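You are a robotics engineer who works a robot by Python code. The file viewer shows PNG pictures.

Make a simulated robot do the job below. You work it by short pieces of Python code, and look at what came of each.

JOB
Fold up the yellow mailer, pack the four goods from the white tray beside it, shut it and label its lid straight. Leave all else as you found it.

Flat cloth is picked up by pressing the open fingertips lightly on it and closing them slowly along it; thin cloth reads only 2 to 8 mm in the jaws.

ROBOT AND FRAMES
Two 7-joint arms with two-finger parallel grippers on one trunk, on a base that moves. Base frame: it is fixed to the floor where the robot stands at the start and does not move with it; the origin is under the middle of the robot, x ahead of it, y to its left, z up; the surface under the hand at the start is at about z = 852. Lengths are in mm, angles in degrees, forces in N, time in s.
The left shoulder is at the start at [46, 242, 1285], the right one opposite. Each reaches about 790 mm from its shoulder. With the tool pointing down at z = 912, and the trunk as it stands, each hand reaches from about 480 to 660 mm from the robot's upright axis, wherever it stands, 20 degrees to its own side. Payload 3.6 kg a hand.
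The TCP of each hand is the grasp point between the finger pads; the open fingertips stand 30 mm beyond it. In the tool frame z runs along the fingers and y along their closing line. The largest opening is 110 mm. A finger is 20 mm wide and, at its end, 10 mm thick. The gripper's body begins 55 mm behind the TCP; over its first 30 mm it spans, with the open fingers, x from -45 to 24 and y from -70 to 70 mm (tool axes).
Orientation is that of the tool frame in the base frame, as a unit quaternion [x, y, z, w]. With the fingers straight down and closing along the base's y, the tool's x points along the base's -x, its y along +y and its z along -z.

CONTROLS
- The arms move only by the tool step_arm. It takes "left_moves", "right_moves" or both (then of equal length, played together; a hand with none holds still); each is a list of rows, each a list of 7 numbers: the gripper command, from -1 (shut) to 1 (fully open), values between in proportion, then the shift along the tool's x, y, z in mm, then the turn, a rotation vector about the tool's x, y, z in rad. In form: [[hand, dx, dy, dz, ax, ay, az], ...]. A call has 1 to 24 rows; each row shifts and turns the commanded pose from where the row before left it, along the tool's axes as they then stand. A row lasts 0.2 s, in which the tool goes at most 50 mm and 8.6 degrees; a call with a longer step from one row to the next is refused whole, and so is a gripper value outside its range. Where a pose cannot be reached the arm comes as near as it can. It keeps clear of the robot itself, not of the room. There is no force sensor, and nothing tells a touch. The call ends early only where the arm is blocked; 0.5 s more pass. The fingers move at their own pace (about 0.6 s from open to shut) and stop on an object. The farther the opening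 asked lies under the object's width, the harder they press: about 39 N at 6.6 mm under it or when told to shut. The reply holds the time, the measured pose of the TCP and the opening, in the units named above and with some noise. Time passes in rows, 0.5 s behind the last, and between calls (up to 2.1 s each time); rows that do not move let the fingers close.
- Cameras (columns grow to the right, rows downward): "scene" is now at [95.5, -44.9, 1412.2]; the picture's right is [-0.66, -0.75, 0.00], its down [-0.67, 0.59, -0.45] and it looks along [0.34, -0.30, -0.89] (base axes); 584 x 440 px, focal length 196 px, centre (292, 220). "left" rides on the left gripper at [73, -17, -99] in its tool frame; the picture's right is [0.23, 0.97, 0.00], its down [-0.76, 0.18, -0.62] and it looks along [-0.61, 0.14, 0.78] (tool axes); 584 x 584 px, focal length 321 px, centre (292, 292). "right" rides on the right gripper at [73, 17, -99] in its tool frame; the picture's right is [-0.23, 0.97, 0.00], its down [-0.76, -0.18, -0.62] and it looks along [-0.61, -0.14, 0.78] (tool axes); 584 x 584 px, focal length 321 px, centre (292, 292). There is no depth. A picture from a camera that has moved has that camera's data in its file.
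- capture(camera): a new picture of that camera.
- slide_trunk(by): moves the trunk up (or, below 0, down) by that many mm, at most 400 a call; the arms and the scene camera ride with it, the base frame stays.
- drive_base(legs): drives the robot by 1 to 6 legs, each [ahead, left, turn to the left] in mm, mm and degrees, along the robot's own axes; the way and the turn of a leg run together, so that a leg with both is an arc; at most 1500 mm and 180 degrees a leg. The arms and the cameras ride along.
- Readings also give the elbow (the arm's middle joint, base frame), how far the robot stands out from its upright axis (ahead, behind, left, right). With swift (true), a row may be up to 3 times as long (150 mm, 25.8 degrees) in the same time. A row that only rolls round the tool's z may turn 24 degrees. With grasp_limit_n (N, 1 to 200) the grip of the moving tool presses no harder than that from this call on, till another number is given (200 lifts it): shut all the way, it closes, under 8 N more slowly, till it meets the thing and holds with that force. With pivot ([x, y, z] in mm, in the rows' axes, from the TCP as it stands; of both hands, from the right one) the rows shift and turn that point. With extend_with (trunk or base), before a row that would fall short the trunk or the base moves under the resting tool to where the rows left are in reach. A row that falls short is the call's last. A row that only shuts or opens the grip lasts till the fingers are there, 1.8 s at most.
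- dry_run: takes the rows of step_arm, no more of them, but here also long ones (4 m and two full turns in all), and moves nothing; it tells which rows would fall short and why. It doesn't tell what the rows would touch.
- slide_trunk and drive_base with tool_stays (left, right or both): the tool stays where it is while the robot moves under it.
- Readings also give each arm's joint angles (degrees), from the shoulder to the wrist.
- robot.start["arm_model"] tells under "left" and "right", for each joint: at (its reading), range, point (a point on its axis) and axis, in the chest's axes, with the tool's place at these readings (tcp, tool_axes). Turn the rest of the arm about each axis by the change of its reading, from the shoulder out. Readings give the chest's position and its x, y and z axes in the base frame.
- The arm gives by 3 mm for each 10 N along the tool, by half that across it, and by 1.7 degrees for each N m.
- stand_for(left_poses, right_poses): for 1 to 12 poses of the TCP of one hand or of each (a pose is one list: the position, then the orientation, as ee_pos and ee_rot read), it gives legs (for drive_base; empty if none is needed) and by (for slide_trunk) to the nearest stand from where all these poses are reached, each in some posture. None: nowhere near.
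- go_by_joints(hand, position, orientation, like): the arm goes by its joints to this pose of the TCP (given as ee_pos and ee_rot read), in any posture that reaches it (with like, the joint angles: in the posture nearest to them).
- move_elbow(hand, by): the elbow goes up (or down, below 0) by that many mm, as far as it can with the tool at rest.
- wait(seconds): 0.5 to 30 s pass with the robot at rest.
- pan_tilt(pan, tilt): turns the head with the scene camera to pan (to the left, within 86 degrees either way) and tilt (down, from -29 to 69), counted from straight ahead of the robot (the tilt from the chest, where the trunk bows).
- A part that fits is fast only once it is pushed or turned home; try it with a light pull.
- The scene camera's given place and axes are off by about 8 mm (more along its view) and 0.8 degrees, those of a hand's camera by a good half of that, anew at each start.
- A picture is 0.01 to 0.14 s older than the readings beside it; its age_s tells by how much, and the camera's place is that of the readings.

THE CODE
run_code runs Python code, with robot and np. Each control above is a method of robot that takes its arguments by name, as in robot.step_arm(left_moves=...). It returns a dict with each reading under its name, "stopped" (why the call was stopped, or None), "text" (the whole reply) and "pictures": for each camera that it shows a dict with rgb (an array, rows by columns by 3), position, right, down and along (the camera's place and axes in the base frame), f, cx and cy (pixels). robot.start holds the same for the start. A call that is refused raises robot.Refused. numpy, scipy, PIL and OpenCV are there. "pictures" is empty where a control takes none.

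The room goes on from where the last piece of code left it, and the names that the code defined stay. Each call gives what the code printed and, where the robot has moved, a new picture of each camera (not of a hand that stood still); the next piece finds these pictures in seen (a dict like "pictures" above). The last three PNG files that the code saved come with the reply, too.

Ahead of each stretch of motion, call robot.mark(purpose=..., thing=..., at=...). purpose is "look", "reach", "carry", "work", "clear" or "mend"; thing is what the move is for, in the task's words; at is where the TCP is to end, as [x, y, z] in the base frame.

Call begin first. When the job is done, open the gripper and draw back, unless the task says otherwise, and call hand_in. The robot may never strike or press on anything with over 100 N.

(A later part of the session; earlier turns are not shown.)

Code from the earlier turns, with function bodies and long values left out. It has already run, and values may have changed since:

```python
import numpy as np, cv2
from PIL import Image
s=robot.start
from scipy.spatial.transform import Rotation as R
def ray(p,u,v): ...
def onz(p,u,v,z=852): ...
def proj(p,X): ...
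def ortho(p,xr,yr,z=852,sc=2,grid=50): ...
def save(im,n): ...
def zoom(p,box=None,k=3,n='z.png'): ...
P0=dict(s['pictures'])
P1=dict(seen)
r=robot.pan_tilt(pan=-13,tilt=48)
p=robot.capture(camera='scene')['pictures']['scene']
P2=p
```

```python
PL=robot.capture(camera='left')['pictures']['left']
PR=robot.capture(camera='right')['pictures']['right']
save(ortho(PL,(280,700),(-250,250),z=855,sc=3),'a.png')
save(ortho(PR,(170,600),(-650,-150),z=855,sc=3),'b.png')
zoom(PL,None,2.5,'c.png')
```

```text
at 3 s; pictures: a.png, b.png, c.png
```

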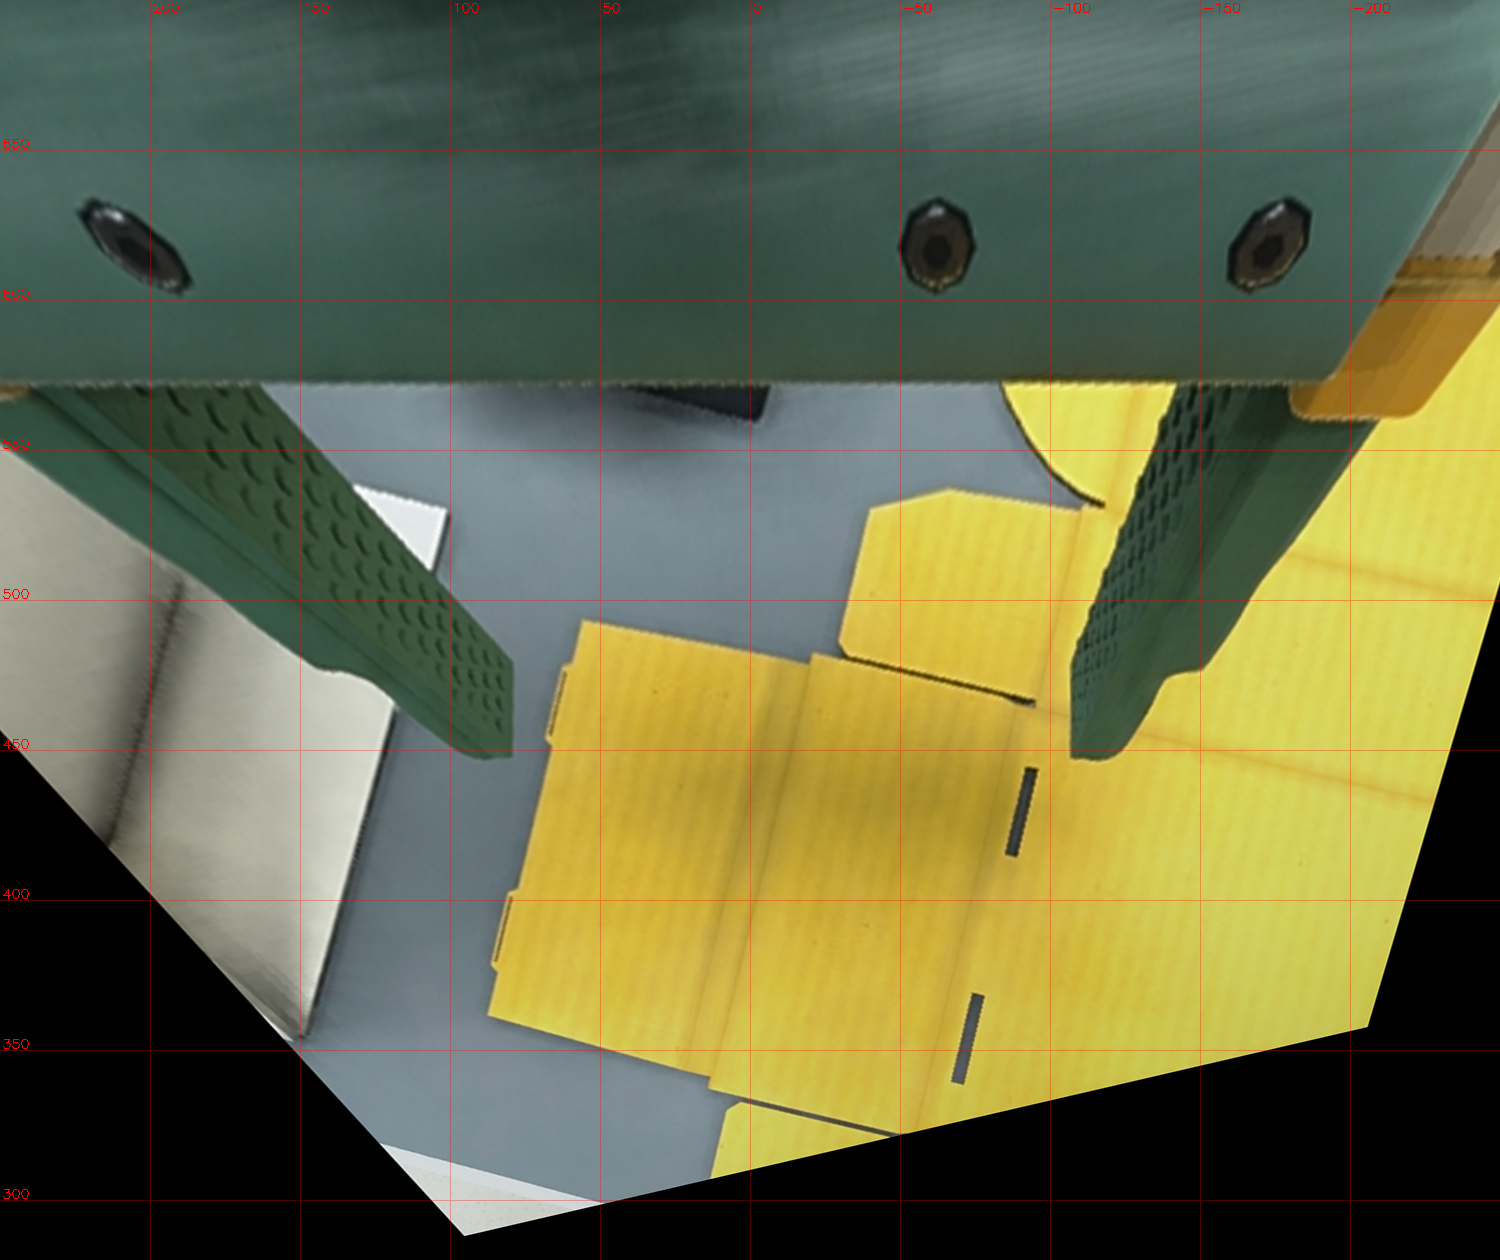

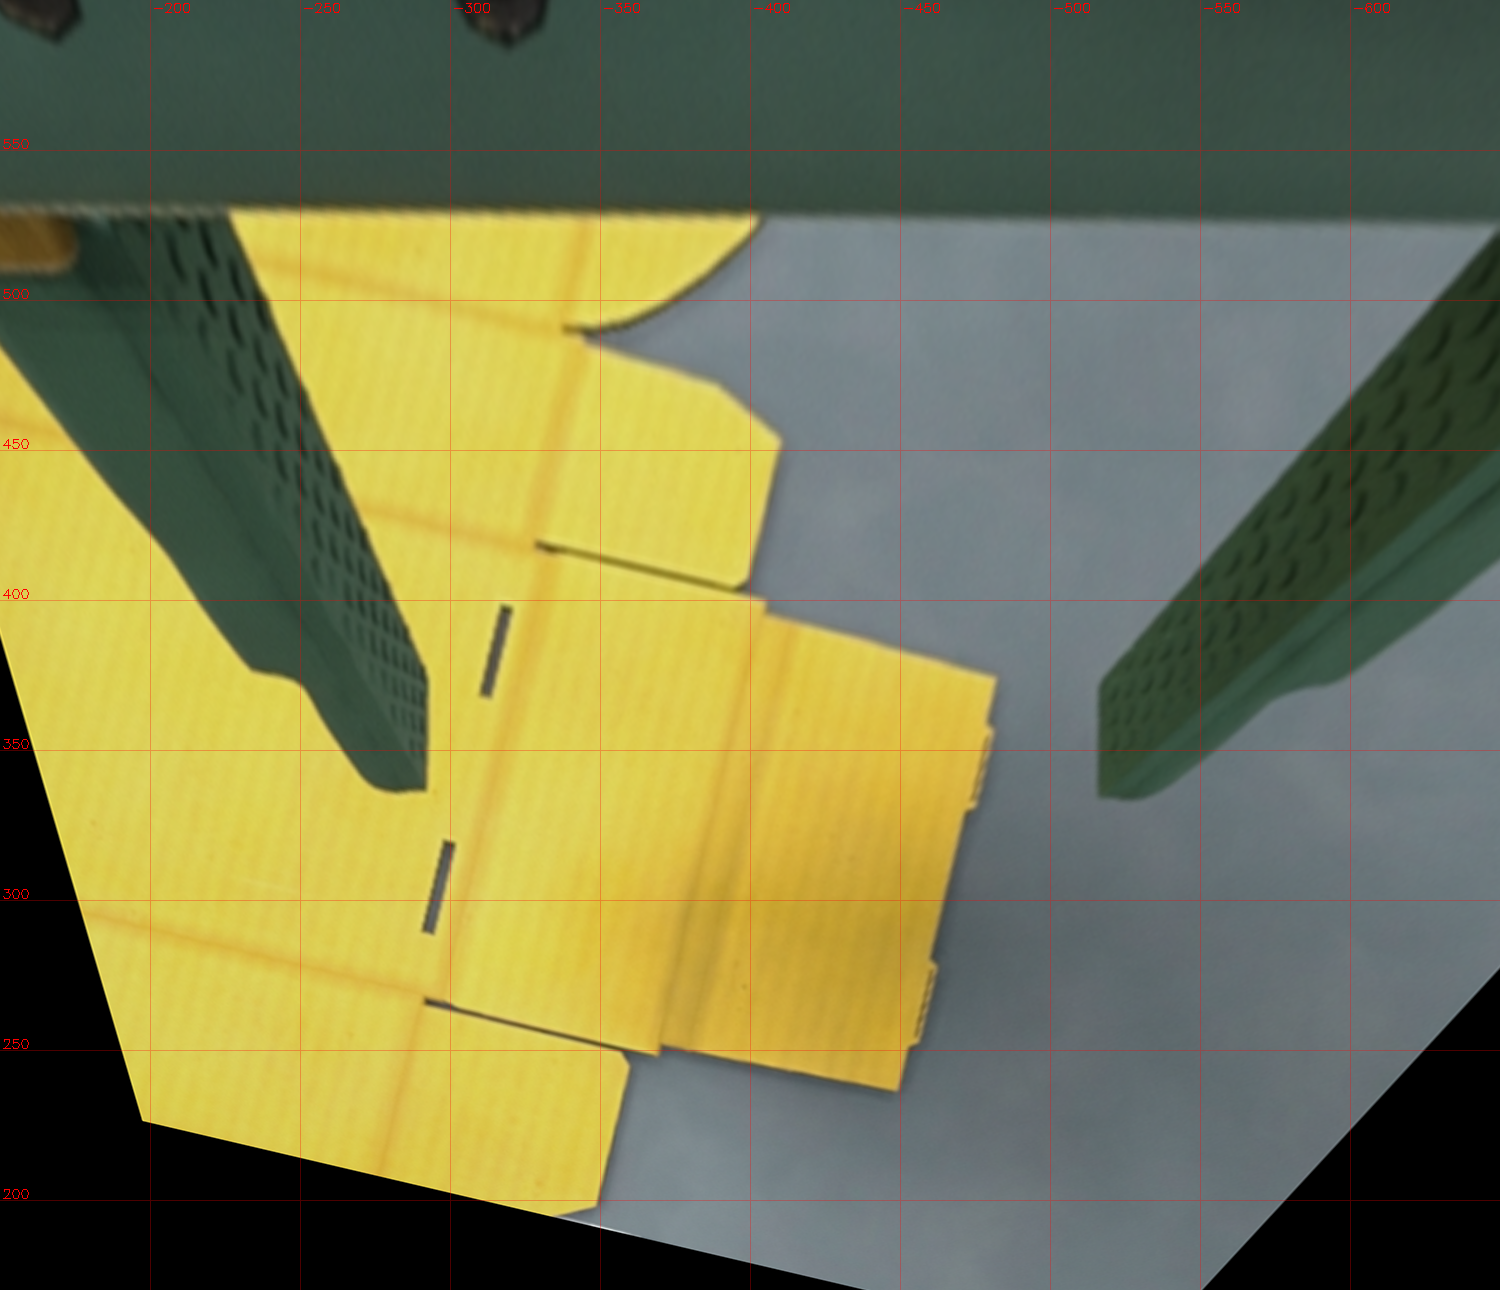

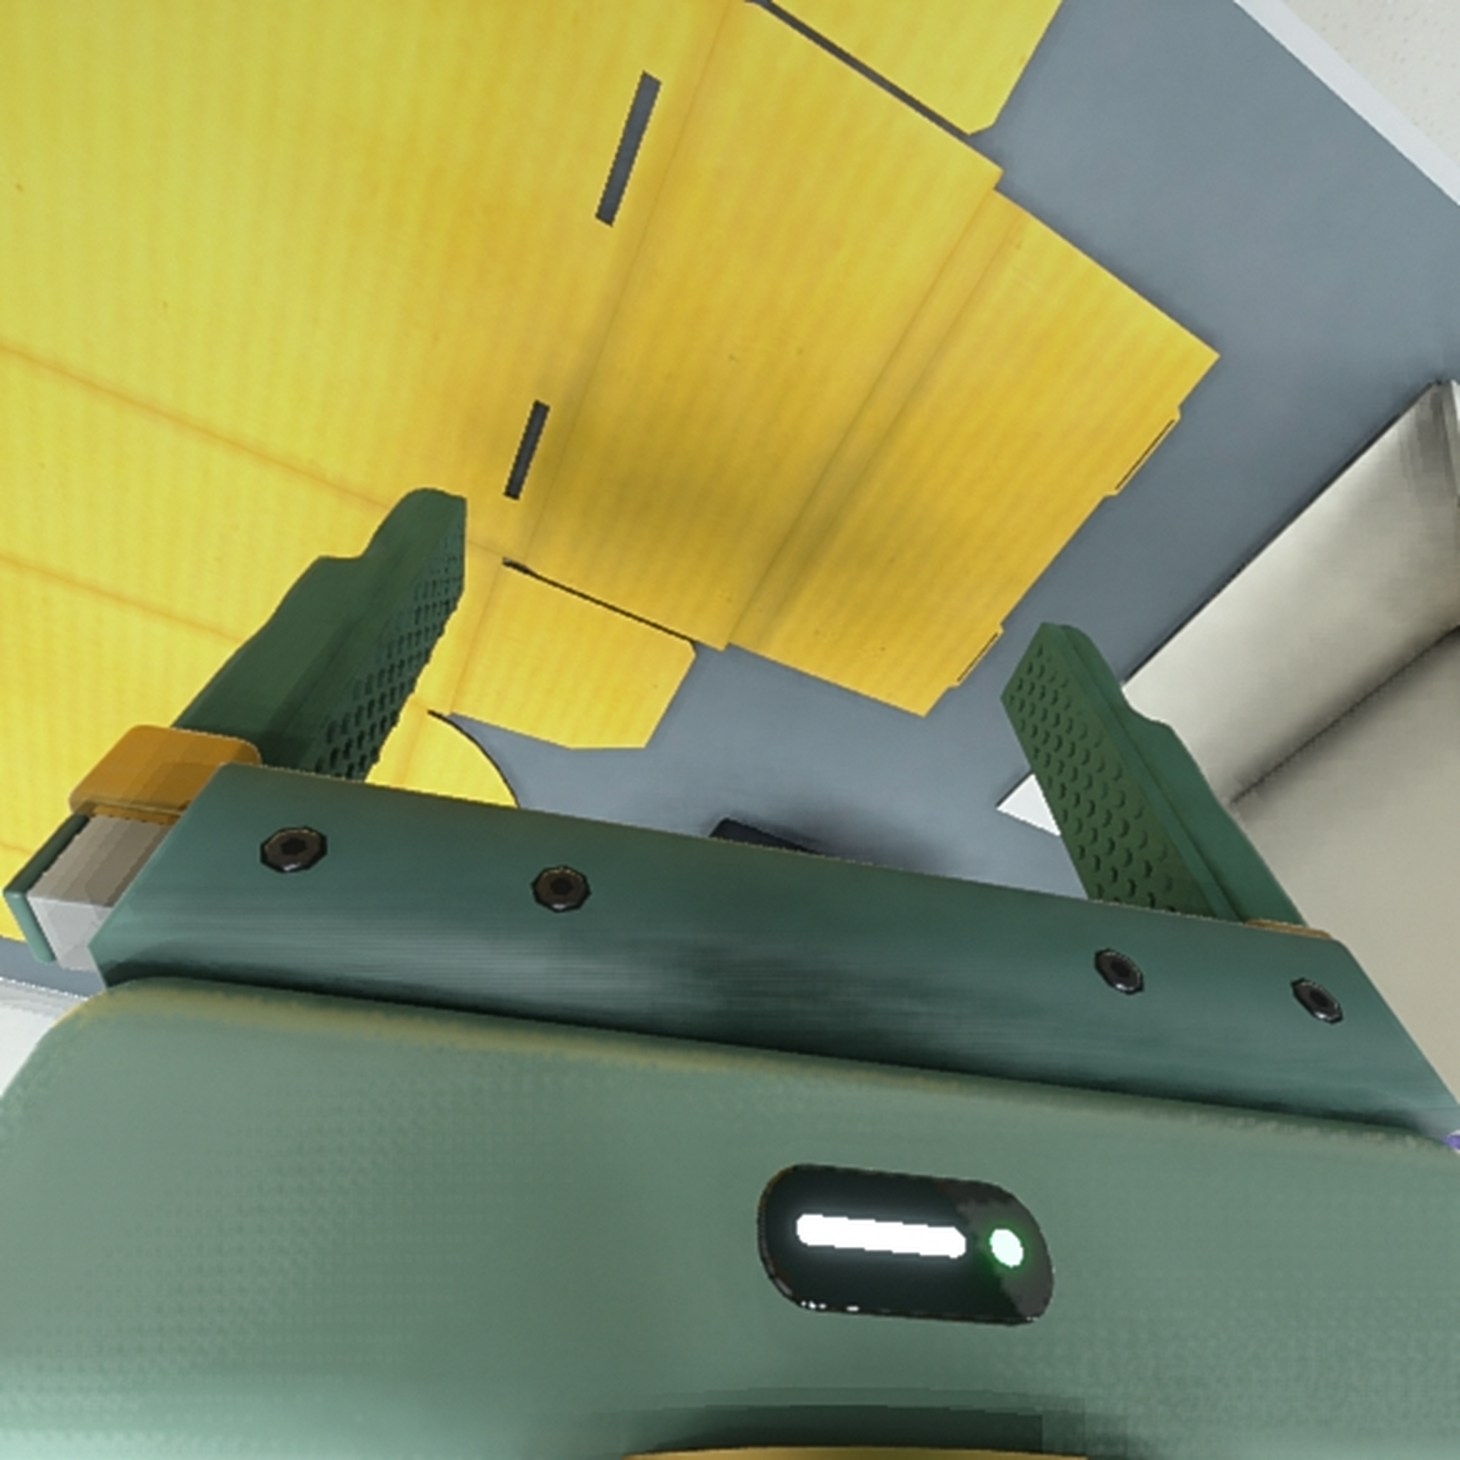

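```python
AM=robot.start['arm_model']
S=dict(r)  # last readings
def upd(r):
    global S
    for k,v in r.items():
        if k not in('pictures',): S[k]=v
    return r
def chestT(S_=None):
    S_=S_ or S
    return np.array(S_['chest position'],float),np.array(S_['chest axes'],float).T
def fk(h,q,ch=None):
    m=AM[h];c,C=ch or chestT()
    Rm=np.eye(3);t=np.zeros(3);pts=[];axs=[]
    for i in range(7):
        a=np.array(m['axis'][i]);a=a/np.linalg.norm(a);p=np.array(m['point'][i])
        pts.append(c+C@(Rm@p+t));axs.append(C@Rm@a)
        Ri=R.from_rotvec(a*np.radians(q[i]-m['at'][i])).as_matrix()
        t=Rm@(p-Ri@p)+t;Rm=Rm@Ri
    return c+C@(Rm@np.array(m['tcp'])+t),C@Rm@np.array(m['tool_axes']).T,np.array(pts),np.array(axs)
for h in('left','right'):
    p,M,pts,axs=fk(h,S[h+'_joint angles']);print(p.round(1),M.round(3),pts.round(0),sep='\n')
def pose(h): return np.array(S[h+'_ee_pos'],float),R.from_quat(S[h+'_ee_rot']).as_matrix()
def row(p0,M0,p1,M1,g):
    return [float(g)]+list(map(float,M0.T@(p1-p0)))+list(map(float,R.from_matrix(M0.T@M1).as_rotvec()))
p,M=pose('right')
d=robot.dry_run(right_moves=[row(p,M,np.array([260,-170,900]),M,1)])
print(d)
p,M=pose('left')
d=robot.dry_run(left_moves=[row(p,M,np.array([380,-195,890]),M,1)])
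print(d)
import inspect
print([m for m in dir(robot) if not m.startswith('_')])
```

```text
[410.5 -34.  986.4]
[[-1.     0.001 -0.   ]
 [ 0.001  1.    -0.   ]
 [ 0.    -0.    -1.   ]]
[[  47.  174. 1286.]
 [  47.  242. 1286.]
 [ 140.  250. 1277.]
 [ 358.  241. 1250.]
 [ 395.  155. 1225.]
 [ 411.  -34. 1176.]
 [ 411.  -34. 1121.]]
[ 277.3 -385.7 1012. ]
[[-1.    -0.    -0.002]
 [-0.     1.    -0.   ]
 [ 0.002 -0.    -1.   ]]
[[  47. -174. 1286.]
 [  47. -242. 1286.]
 [  52. -332. 1310.]
 [  90. -545. 1354.]
 [ 163. -508. 1303.]
 [ 278. -386. 1202.]
 [ 277. -386. 1147.]]
{'stopped': None, 'text': 'every row is in reach', 'every row is in reach': '', 'pictures': {}}
{'stopped': None, 'text': 'left hand would fall short: row 1 (row 1: joint 2 at its end (1 is at the shoulder); short by 22.0 mm and 0.0 degrees; the last pose is in reach with the trunk moved by -100.0 mm; with extend_with the robot looks for a place from which the rows are in reach)', 'left hand would fall short': 'row 1 (row 1: joint 2 at its end (1 is at the shoulder); short by 22.0 mm and 0.0 degrees; the last pose is in reach with the trunk moved by -100.0 mm; with extend_with the robot looks for a place from which the rows are in reach)', 'pictures': {}}
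['Refused', 'start']
at 3 s; pictures: scene
```

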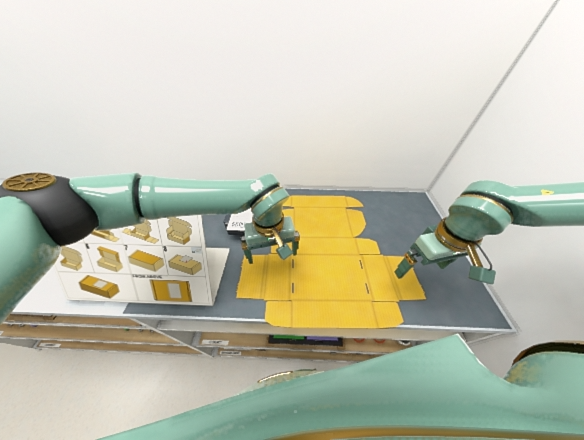

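```python
save(ortho(PR,(200,600),(-800,-450),z=852,sc=2.5),'a.png')
def draw(p,pts,k=3,box=None,n='z.png',lines=None):
    im=Image.fromarray(p['rgb']);box=box or (0,0,im.width,im.height)
    im=np.array(im.crop(box).resize((int((box[2]-box[0])*k),int((box[3]-box[1])*k)),Image.LANCZOS))
    f=lambda X:tuple(int(round(t)) for t in (proj(p,X)-box[:2])*k)
    for X in pts: cv2.circle(im,f(X),3,(255,0,0),1)
    for L in (lines or []):
        for a,b in zip(L[:-1],L[1:]):
            if min((np.array(a)-p['position'])@p['along'],(np.array(b)-p['position'])@p['along'])>5: cv2.line(im,f(a),f(b),(255,0,0),1,cv2.LINE_AA)
    save(im,n)
for h,P,n in(('left',PL,'b.png'),('right',PR,'c.png')):
    p,M=pose(h)
    draw(P,[p+M@np.array([x,y,30]) for x in(-10,10) for y in(-55,55,-65,65)],k=3.5,box=(60,160,540,420),n=n)
```

```text
at 3 s; pictures: a.png, b.png, c.png
```

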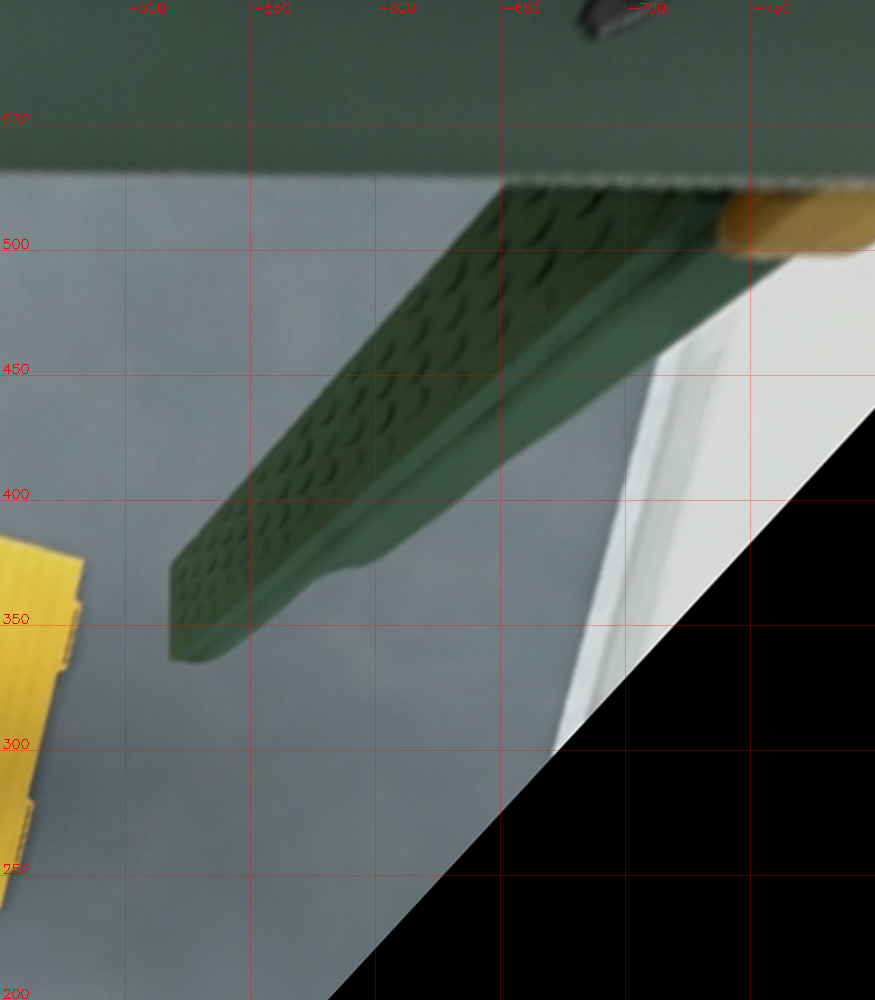

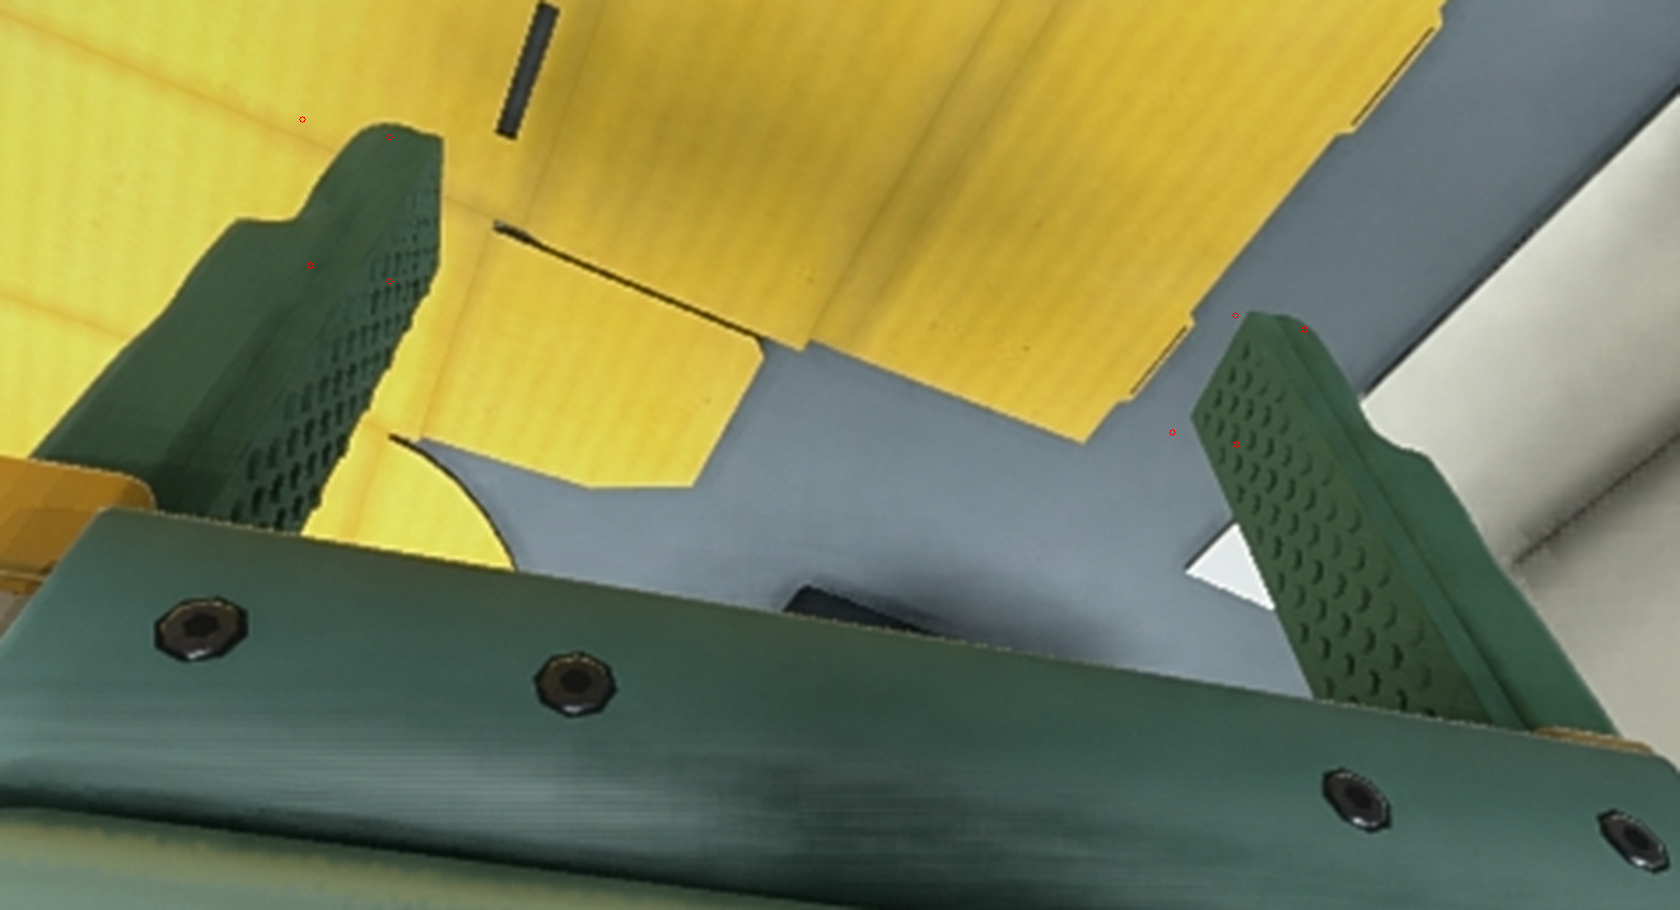

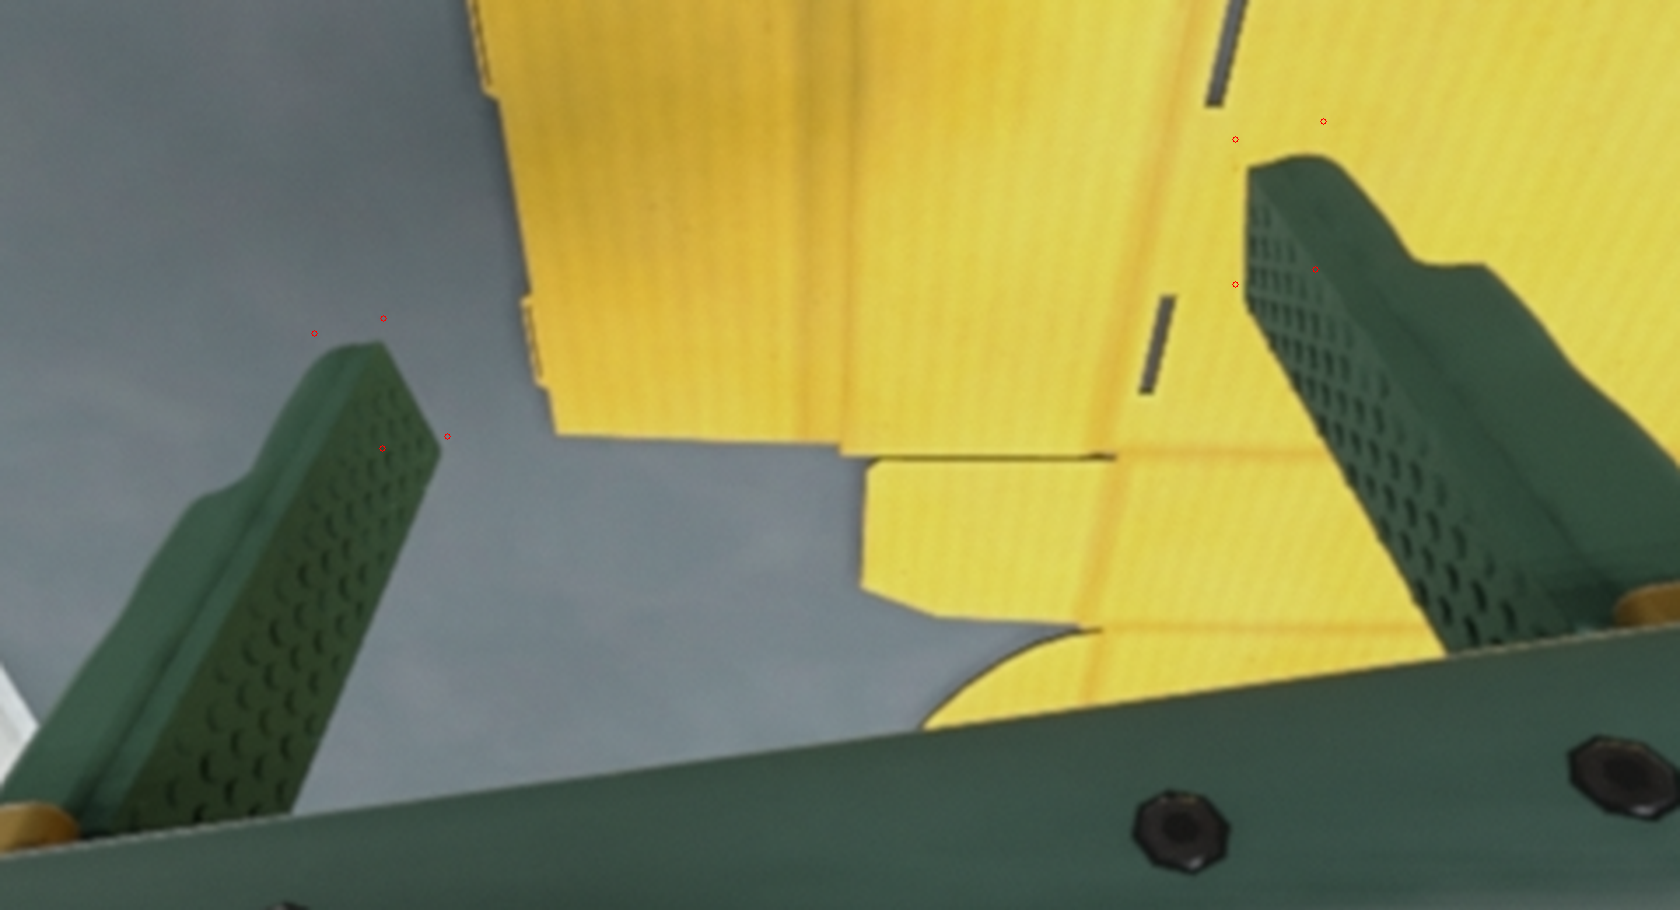

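```python
th=np.radians(-13.5);EU=np.array([np.cos(th),np.sin(th),0]);EV=np.array([-np.sin(th),np.cos(th),0]);EZ=np.array([0,0,1.])
def onplane(p,u,v,X0,n):
    d=ray(p,u,v);o=np.array(p['position']);return o+d*((X0-o)@n)/(d@n)
ps=P0['scene']
b=onz(ps,517/3,862/3,855);t=onplane(ps,266/3,603/3,b,EV)
print(b,t,b@EU,b@EV,t@EU,t@EV)
def rect(p,O,a,bb,ar,br,sc):
    A,B=np.meshgrid(np.arange(ar[0],ar[1],1/sc),np.arange(br[0],br[1],1/sc))
    uv=proj(p,O+A[...,None]*a+B[...,None]*bb).astype(np.float32)
    return cv2.remap(np.ascontiguousarray(p['rgb']),uv[...,0],uv[...,1],cv2.INTER_CUBIC)
up=(t-b)/np.linalg.norm(t-b);print(up,np.linalg.norm(t-b))
save(rect(ps,b,-EV,-up,(-480,20),(-380,20),3),'a.png')
save(rect(P2,onz(P2,641/3,915/3,855),-EV,-up,(-480,20),(-380,20),3),'b.png')
```

```text
[367.83163728 147.96931349 855.        ] [ 504.85258248  115.073495   1093.10666198] 323.12566963981527 229.74949998088994 464.040091532217 229.74949998088994
[ 0.4952331  -0.11889495  0.86058595] 276.67970069529287
at 3 s; pictures: a.png, b.png
```

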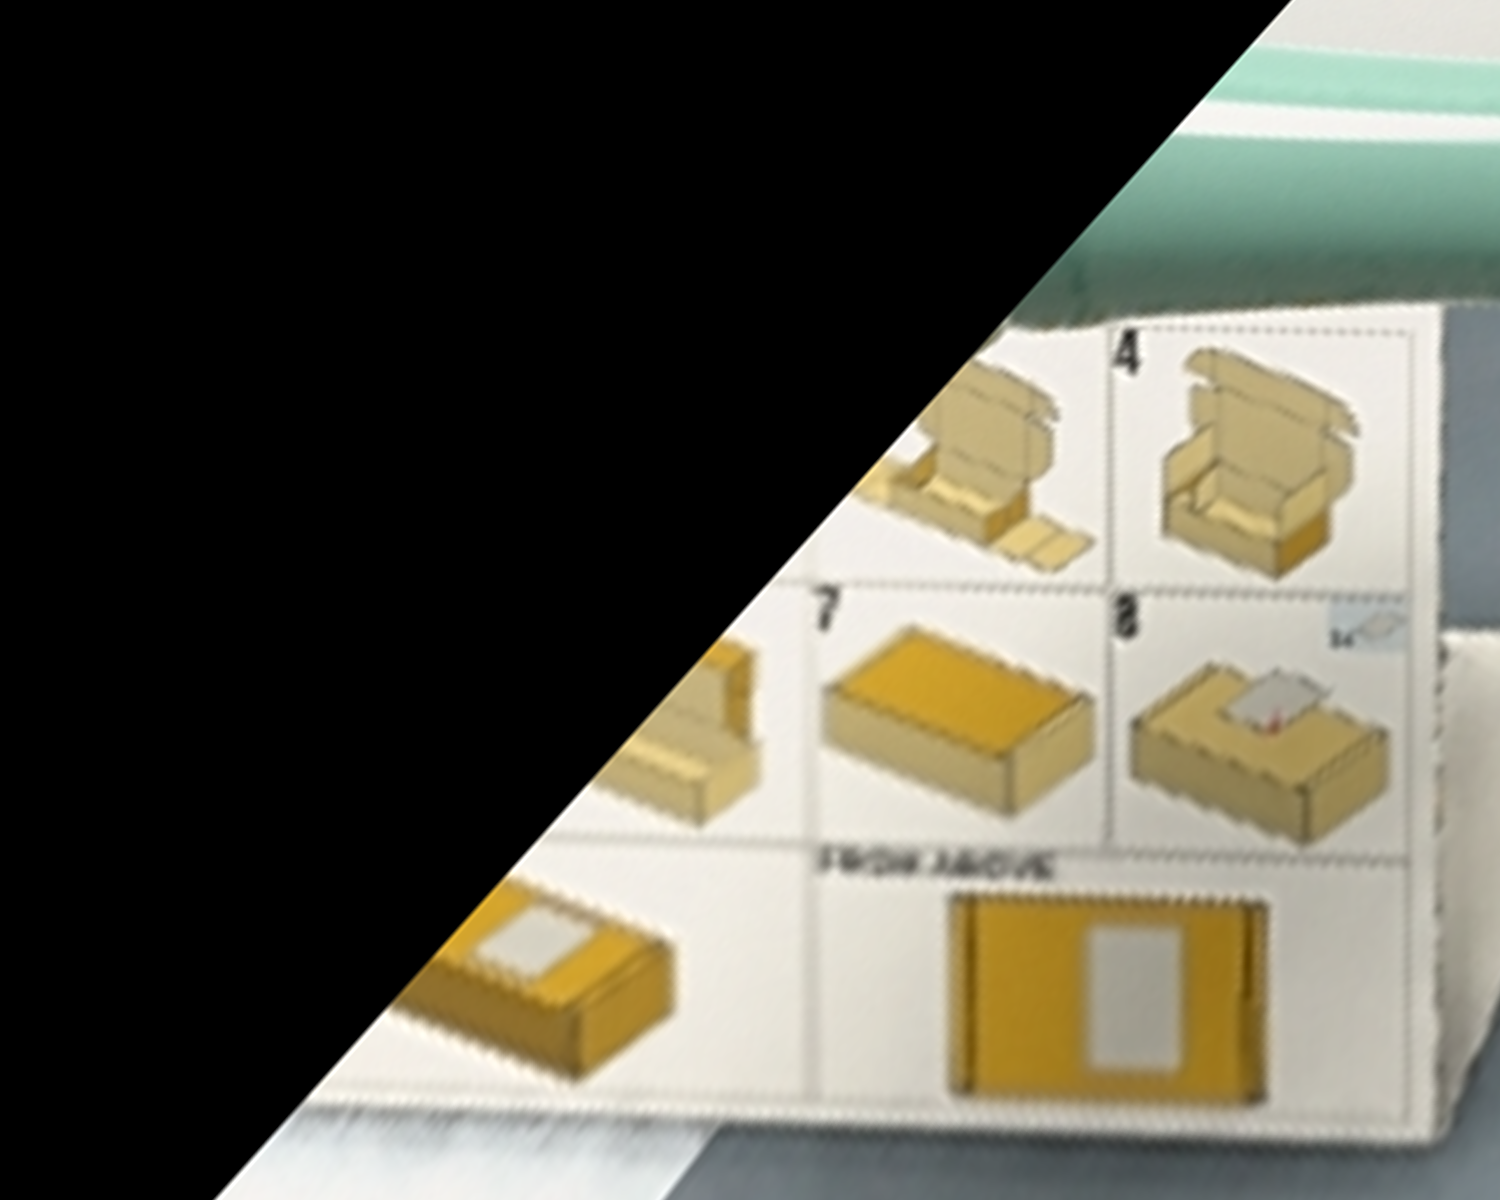

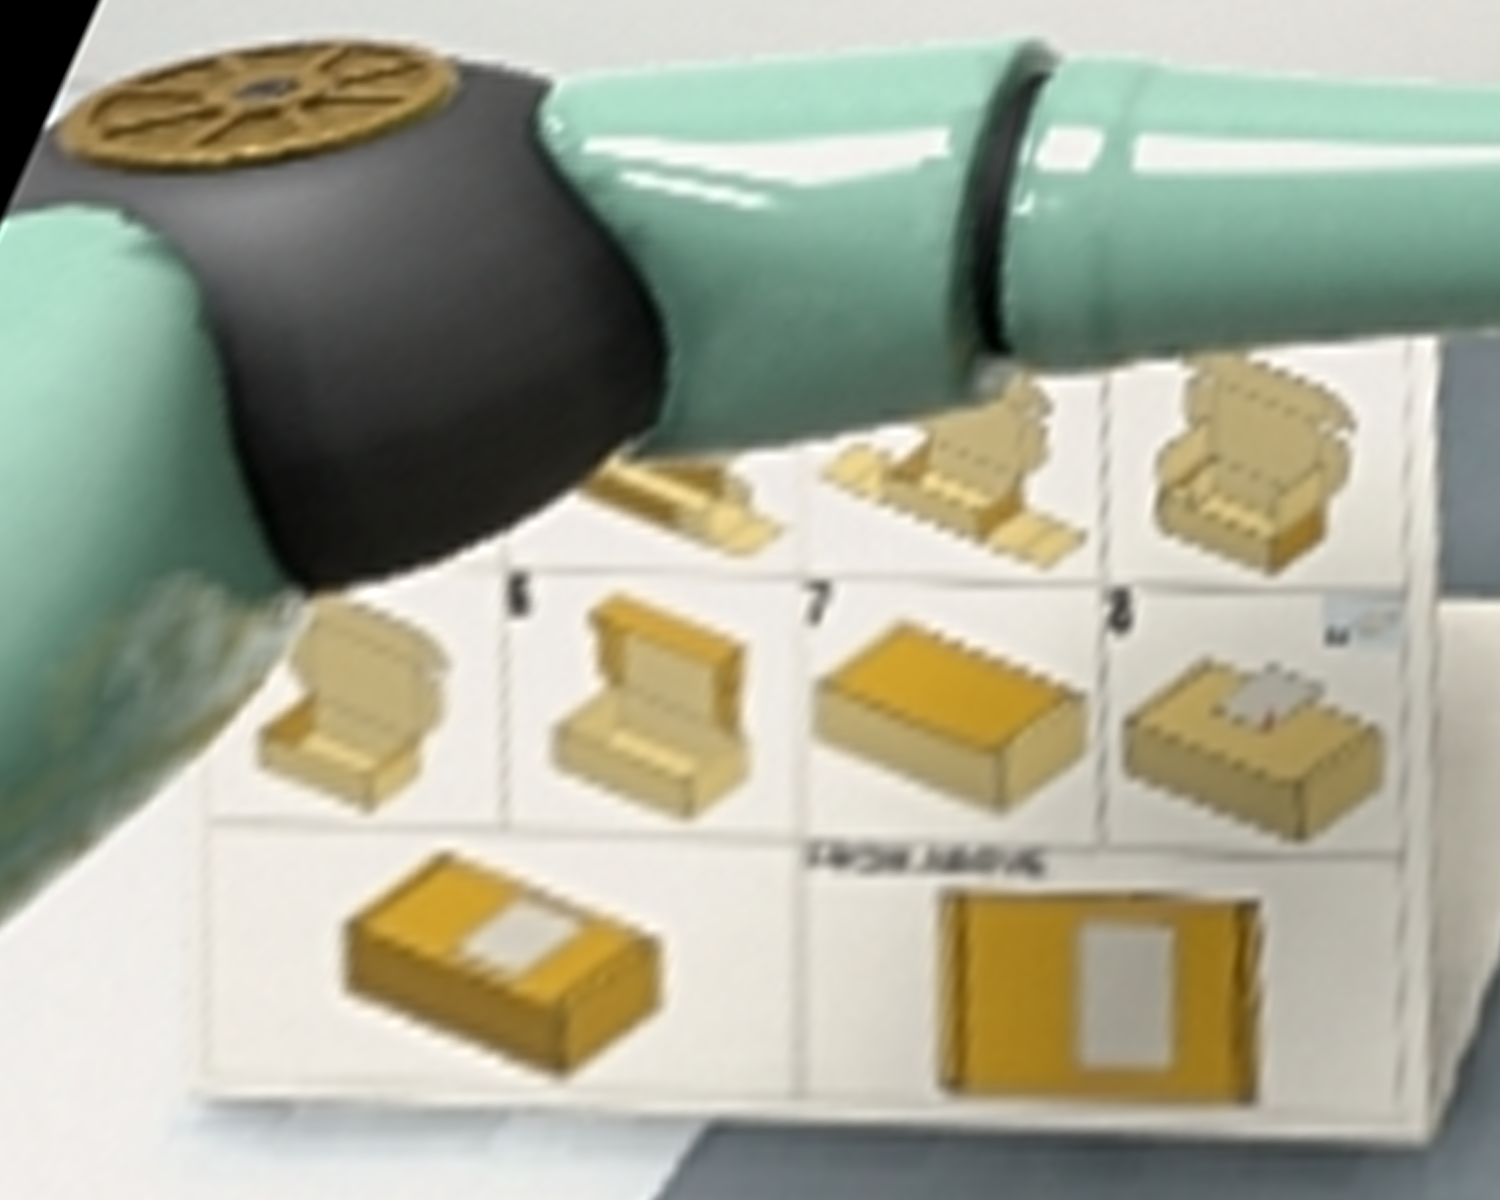

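```python
from scipy.spatial.transform import Slerp
from scipy.optimize import least_squares
def unit(a): a=np.array(a,float);return a/np.linalg.norm(a)
def frame(z,xh):
    z=unit(z);x=np.array(xh,float);x=unit(x-z*(x@z));return np.stack([x,np.cross(z,x),z],1)
def rot(ax,deg): return R.from_rotvec(unit(ax)*np.radians(deg)).as_matrix()
CMD={h:[*pose(h),1.0] for h in('left','right')}
def resync(h):
    p,M=pose(h);CMD[h][0]=p;CMD[h][1]=M
def path(h,wps,vmax=40,wmax=8,start=None):
    # wps: list of (p,M,g[,n]) -> list of poses, one per row
    p0,M0,g0=start or CMD[h];out=[]
    for w in wps:
        p1=np.array(w[0],float) if w[0] is not None else p0;M1=w[1] if w[1] is not None else M0;g1=w[2] if w[2] is not None else g0
        rv=R.from_matrix(M0.T@M1).as_rotvec()
        n=max(1,int(np.ceil(np.linalg.norm(p1-p0)/vmax-1e-9)),int(np.ceil(np.degrees(np.linalg.norm(rv))/wmax-1e-9)))
        if len(w)>3: n=max(n,w[3])
        for i in range(1,n+1): out.append((p0+(p1-p0)*i/n,M0@R.from_rotvec(rv*i/n).as_matrix(),g1))
        p0,M0,g0=p1,M1,g1
    return out
def torows(h,ps,start=None):
    p0,M0,g0=start or CMD[h];rows=[]
    for p,M,g in ps: rows.append(row(p0,M0,p,M,g));p0,M0=p,M
    return rows
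def pad(L,Rr):
    n=max(len(L or []),len(Rr or []))
    f=lambda a:(list(a)+[a[-1]]*(n-len(a))) if a else None
    return f(L),f(Rr)
LOG=[]
def status(hs=('left','right')):
    for h in hs:
        p,M=pose(h);e=np.array(S[h+'_elbow'])
        print(h,'tcp(uvz)',tob(p).round(1),'err',(Bm.T@(p-CMD[h][0])).round(1),'ang',np.degrees(R.from_matrix(M@CMD[h][1].T).magnitude()).round(1),'w',S[h+'_grip_width'],'elbow UVz',np.array([e@EU,e@EV,e[2]]).round(0),'q',S[h+'_joint angles'])
def run(L=None,Rr=None,quiet=False,**kw):
    L,Rr=pad(L,Rr);n=len(L or Rr)
    for i in range(0,n,24):
        a={}
        if L:a['left_moves']=torows('left',L[i:i+24])
        if Rr:a['right_moves']=torows('right',Rr[i:i+24])
        r=upd(robot.step_arm(**a,**kw))
        if L:CMD['left']=list(L[i:i+24][-1])
        if Rr:CMD['right']=list(Rr[i:i+24][-1])
        known=set(robot.start.keys())
        ex={k:v for k,v in r.items() if k not in known}
        if ex: print('EXTRA',ex)
        if r['stopped'] or 'short' in r['text']:
            print('STOPPED',r['stopped'],r['text']);status();raise RuntimeError('stopped')
    if not quiet: status([h for h,x in(('left',L),('right',Rr)) if x])
    return r
def dry(L=None,Rr=None):
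    L,Rr=pad(L,Rr);n=len(L or Rr);idx=sorted(set(np.linspace(0,n-1,min(n,24)).round().astype(int)))
    a={}
    if L:a['left_moves']=torows('left',[L[i] for i in idx])
    if Rr:a['right_moves']=torows('right',[Rr[i] for i in idx])
    t=robot.dry_run(**a)['text'];print('dry',n,t);return t.startswith('every')
def ik(h,p,M,q0,ch=None):
    q=np.array(q0,float);lo,hi=np.array(AM[h]['range']).T
    for it in range(30):
        pp,MM,pts,axs=fk(h,q,ch)
        e=np.r_[p-pp,200*R.from_matrix(M@MM.T).as_rotvec()]
        if np.linalg.norm(e)<0.2:break
        J=np.vstack([np.cross(axs,pp-pts).T,200*axs.T])
        W=np.ones(7)
        for k in range(2):
            Jw=J*W;dq=np.degrees(W*(Jw.T@np.linalg.solve(Jw@Jw.T+25*np.eye(6),e)))
            W[((q>=hi-.01)&(dq>0))|((q<=lo+.01)&(dq<0))]=0
        q=np.clip(q+dq*min(1,15/np.abs(dq).max()),lo,hi)
    return q,np.linalg.norm(e),pts
def sim(h,ps,q=None,ch=None,every=4):
    q=q if q is not None else S[h+'_joint angles']
    for i,(p,M,g) in enumerate(ps):
        q,e,pts=ik(h,p,M,q,ch)
        if i%every==every-1 or i==len(ps)-1: print(h,i,q.round(0),'e',round(e,1),'elbow',np.array([pts[3]@EU,pts[3]@EV,pts[3][2]]).round(0),'wrist',np.array([pts[5]@EU,pts[5]@EV,pts[5][2]]).round(0))
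    return q
Bo=np.array([367,-193,852.]);Bm=np.stack([EU,EV,EZ],1)
def B(u,v,z): return Bo+Bm@np.array([u,v,z],float)
def D(u,v,z): return Bm@np.array([u,v,z],float)
def tob(p): return Bm.T@(np.array(p)-Bo)
p,M=pose('right')
for az in(-60,-100):
    ps=path('right',[(np.array([290,-230,1000.]),rot(EZ,az)@M,1)]);sim('right',ps);dry(None,ps)
```

```text
right 3 [ -49.  111.   26.  140. -126.   73. -102.] e 0.0 elbow [ 281. -476. 1338.] wrist [ 347. -233. 1195.]
right 7 [ -66.  128.   43.  140. -127.   72.  -53.] e 0.1 elbow [ 353. -405. 1336.] wrist [ 335. -156. 1190.]
dry 8 every row is in reach
right 3 [ -40.  103.   18.  139. -126.   78. -113.] e 0.1 elbow [ 244. -501. 1322.] wrist [ 352. -263. 1197.]
right 7 [ -56.  114.   33.  140. -127.   74.  -67.] e 0.0 elbow [ 298. -464. 1334.] wrist [ 344. -215. 1194.]
right 11 [ -66.  124.   43.  140. -128.   74.  -24.] e 0.0 elbow [ 342. -421. 1331.] wrist [ 337. -167. 1191.]
right 12 [ -66.  128.   43.  140. -127.   72.  -13.] e 0.0 elbow [ 353. -405. 1336.] wrist [ 335. -156. 1190.]
dry 13 every row is in reach
at 3 s; pictures: scene
```

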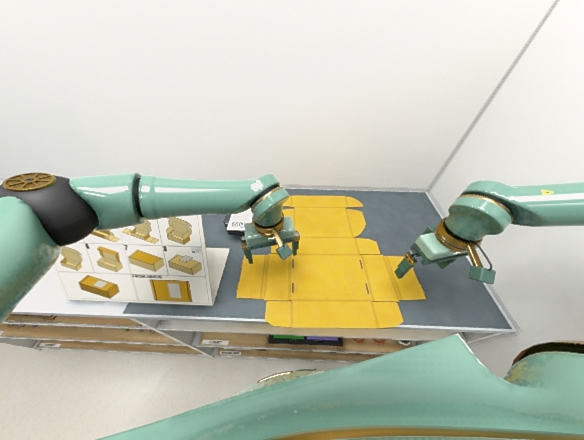

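```python
def ik_e(h,p,M,q0,ez,ch=None):
    lo,hi=np.array(AM[h]['range']).T
    def f(q):
        pp,MM,pts,axs=fk(h,q,ch)
        return np.r_[p-pp,200*R.from_matrix(M@MM.T).as_rotvec(),0.05*(pts[3][2]-ez)]
    s=least_squares(f,np.clip(q0,lo+.1,hi-.1),bounds=(lo,hi),max_nfev=60)
    pts=fk(h,s.x,ch)[2]
    return s.x,np.linalg.norm(s.fun[:6]),pts
def UV(p): return np.array([p@EU,p@EV,p[2]]).round(0)
p,M=pose('right');q=S['right_joint angles']
for ez in range(1350,1000,-50):
    q,e,pts=ik_e('right',p,M,q,ez);print(ez,q.round(0),round(e,1),UV(pts[3]))
q=S['right_joint angles']
for ez in range(1350,1000,-50):
    q,e,pts=ik_e('right',np.array([290,-230,1000.]),rot(EZ,-90)@M,q,ez);print(ez,q.round(0),round(e,1),UV(pts[3]))
```

```text
1350 [  -6.  105.  -18.  135. -119.   70. -152.] 0.0 [ 212. -510. 1350.]
1300 [  27.   95.  -46.  135. -127.   84. -160.] 0.0 [ 191. -524. 1300.]
1250 [ 134.   97. -147.  135. -135.   97. -168.] 0.0 [ 174. -527. 1253.]
1200 [ 134.   97. -147.  135. -135.   97. -168.] 0.3 [ 174. -527. 1253.]
1150 [ 134.   97. -147.  135. -135.   97. -168.] 0.5 [ 173. -528. 1252.]
1100 [ 134.   97. -147.  135. -135.   97. -168.] 0.8 [ 173. -528. 1252.]
1050 [ 134.   97. -147.  135. -135.   97. -168.] 1.1 [ 172. -528. 1251.]
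1350 [ -63.  130.   39.  140. -125.   68.  -20.] 0.0 [ 356. -396. 1350.]
1300 [ -66.  128.   43.  140. -127.   72.  -23.] 0.1 [ 353. -405. 1336.]
1250 [ -66.  128.   43.  140. -127.   72.  -23.] 0.1 [ 353. -405. 1336.]
1200 [ -66.  128.   43.  140. -127.   72.  -23.] 0.2 [ 353. -405. 1336.]
1150 [ -66.  128.   43.  140. -127.   72.  -23.] 0.3 [ 353. -405. 1336.]
1100 [ -66.  128.   43.  140. -127.   72.  -23.] 0.3 [ 353. -406. 1336.]
1050 [ -66.  128.   43.  140. -127.   72.  -23.] 0.4 [ 353. -406. 1336.]
at 3 s; pictures: none, as the robot has not moved
```

```python
MRv=frame(-EZ,EV)     # right hand, camera to the left
MLv=frame(-EZ,-EV)    # left hand, camera to the right
MRA=rot(EV,-15)@rot(EU,25)@MRv
print((Bm.T@MRA).round(2))
# stand after side step and turn
c,C=chestT();sh=25*EV
c1=c+sh;Rt=rot(EZ,-24);ax=np.array([0.3,4.1,0])+sh
c2=ax+Rt@(c1-ax);C2=Rt@C
pR=B(-110,-140,130)
pRpre=ax+Rt.T@(pR-ax);MRpre=Rt.T@MRA
print(pRpre)
for ez in(1250,1200,1150,1100):
    q,e,pts=ik_e('right',pR,MRA,[30,55,-50,120,-130,90,-30],ez,(c2,C2));print(ez,q.round(0),round(e,1),UV(pts[3]),UV(pts[5]))
qT,e,pts=ik_e('right',pR,MRA,[30,55,-50,120,-130,90,-30],1180,(c2,C2))
q0=np.array(S['right_joint angles'])
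for t in np.linspace(0,1,9):
    pp,MM,pts,_=fk('right',q0+(qT-q0)*t,(c1,C));print(t,UV(pts[3]),UV(pts[5]),UV(pp))
```

```text
[[-0.11  0.97  0.23]
 [ 0.91 -0.    0.42]
 [ 0.41  0.26 -0.88]]
[ 343.21186764 -184.78320223  982.        ]
1250 [  82.   71. -107.  132. -121.   50.  -55.] 0.0 [  68. -525. 1250.] [ 247. -322. 1148.]
1200 [  47.   71.  -69.  132. -126.   63.  -64.] 0.0 [  42. -520. 1200.] [ 247. -322. 1148.]
1150 [  24.   64.  -41.  132. -133.   77.  -73.] 0.0 [  21. -503. 1150.] [ 247. -322. 1148.]
1100 [  11.   54.  -24.  132. -141.   91.  -84.] 0.0 [   5. -474. 1100.] [ 247. -322. 1148.]
0.0 [ 214. -484. 1354.] [ 360. -285. 1202.] [ 360. -285. 1012.]
0.125 [ 206. -491. 1332.] [ 358. -288. 1194.] [ 361. -276. 1004.]
0.25 [ 201. -496. 1307.] [ 358. -286. 1184.] [ 363. -261.  996.]
0.375 [ 200. -497. 1283.] [ 358. -280. 1175.] [ 365. -242.  989.]
0.5 [ 203. -495. 1258.] [ 359. -269. 1166.] [ 368. -219.  983.]
0.625 [ 210. -489. 1235.] [ 361. -255. 1158.] [ 371. -193.  979.]
0.75 [ 221. -480. 1214.] [ 364. -236. 1153.] [ 374. -163.  977.]
0.875 [ 235. -468. 1195.] [ 367. -215. 1149.] [ 376. -132.  979.]
1.0 [ 251. -454. 1180.] [ 369. -191. 1148.] [ 377. -100.  982.]
at 3 s; pictures: none, as the robot has not moved
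```

```python
VIEWS=[('left',PL,pose('left')),('right',PR,pose('right'))]
robot.mark(purpose='reach',thing='yellow mailer, front wall',at=list(pR))
r=upd(robot.drive_base(legs=[[7,29,0]]))
print(r['text'])
x,y,hd=S['robot x, y, heading'];ax=np.array([x,y,0.])
pRpre=ax+Rt.T@(pR-ax)
r=upd(robot.go_by_joints(hand='right',position=list(pRpre),orientation=list(R.from_matrix(MRpre).as_quat()),like=list(qT)))
print(r['text'])
```

```text
clock: 4.6
left_ee_pos: [415.8, -6.7, 985.4]
left_ee_rot: [-0.001, 1.0, 0.001, 0.0]
left_grip_width: 110.0
left_joint angles: [88.9, 5.1, -103.8, 89.0, -121.8, 90.2, -121.5]
left_elbow: [365.0, 270.7, 1248.6]
right_ee_pos: [283.5, -358.6, 1010.5]
right_ee_rot: [0.001, 1.0, 0.001, 0.001]
right_grip_width: 109.7
right_joint angles: [-7.7, 105.5, -16.4, 134.9, -118.7, 69.5, -152.2]
right_elbow: [96.5, -517.2, 1351.0]
trunk travel left (down, up): [-400.0, 363.0]
robot x, y, heading: [7.2, 30.1, -0.1]
stands out: [469.0, 277.0, 305.0, 621.0]
chest position: [33.4, 27.8, 1286.8]
chest axes: [[0.9973, -0.0001, -0.0731], [0.0002, 1.0, 0.0011], [0.0731, -0.0011, 0.9973]]
head pan, tilt: [-13.0, 48.0]
clock: 6.7
left_ee_pos: [416.2, -5.2, 985.9]
left_ee_rot: [-0.001, 1.0, 0.0, 0.0]
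left_grip_width: 110.0
left_joint angles: [89.1, 5.1, -103.7, 89.1, -121.7, 90.3, -121.5]
left_elbow: [361.9, 267.8, 1249.0]
right_ee_pos: [343.4, -184.7, 981.2]
right_ee_rot: [0.599, 0.761, 0.236, -0.083]
right_grip_width: 109.7
right_joint angles: [36.2, 69.7, -55.5, 131.5, -127.7, 68.1, -68.0]
right_elbow: [135.2, -499.0, 1181.8]
trunk travel left (down, up): [-400.0, 363.0]
robot x, y, heading: [7.2, 30.1, -0.1]
stands out: [469.0, 277.0, 306.0, 598.0]
chest position: [32.4, 27.0, 1284.9]
chest axes: [[0.9973, 0.0, -0.0737], [0.0, 1.0, 0.0003], [0.0737, -0.0003, 0.9973]]
head pan, tilt: [-13.0, 48.0]
at 7 s; pictures: scene, right, left
```

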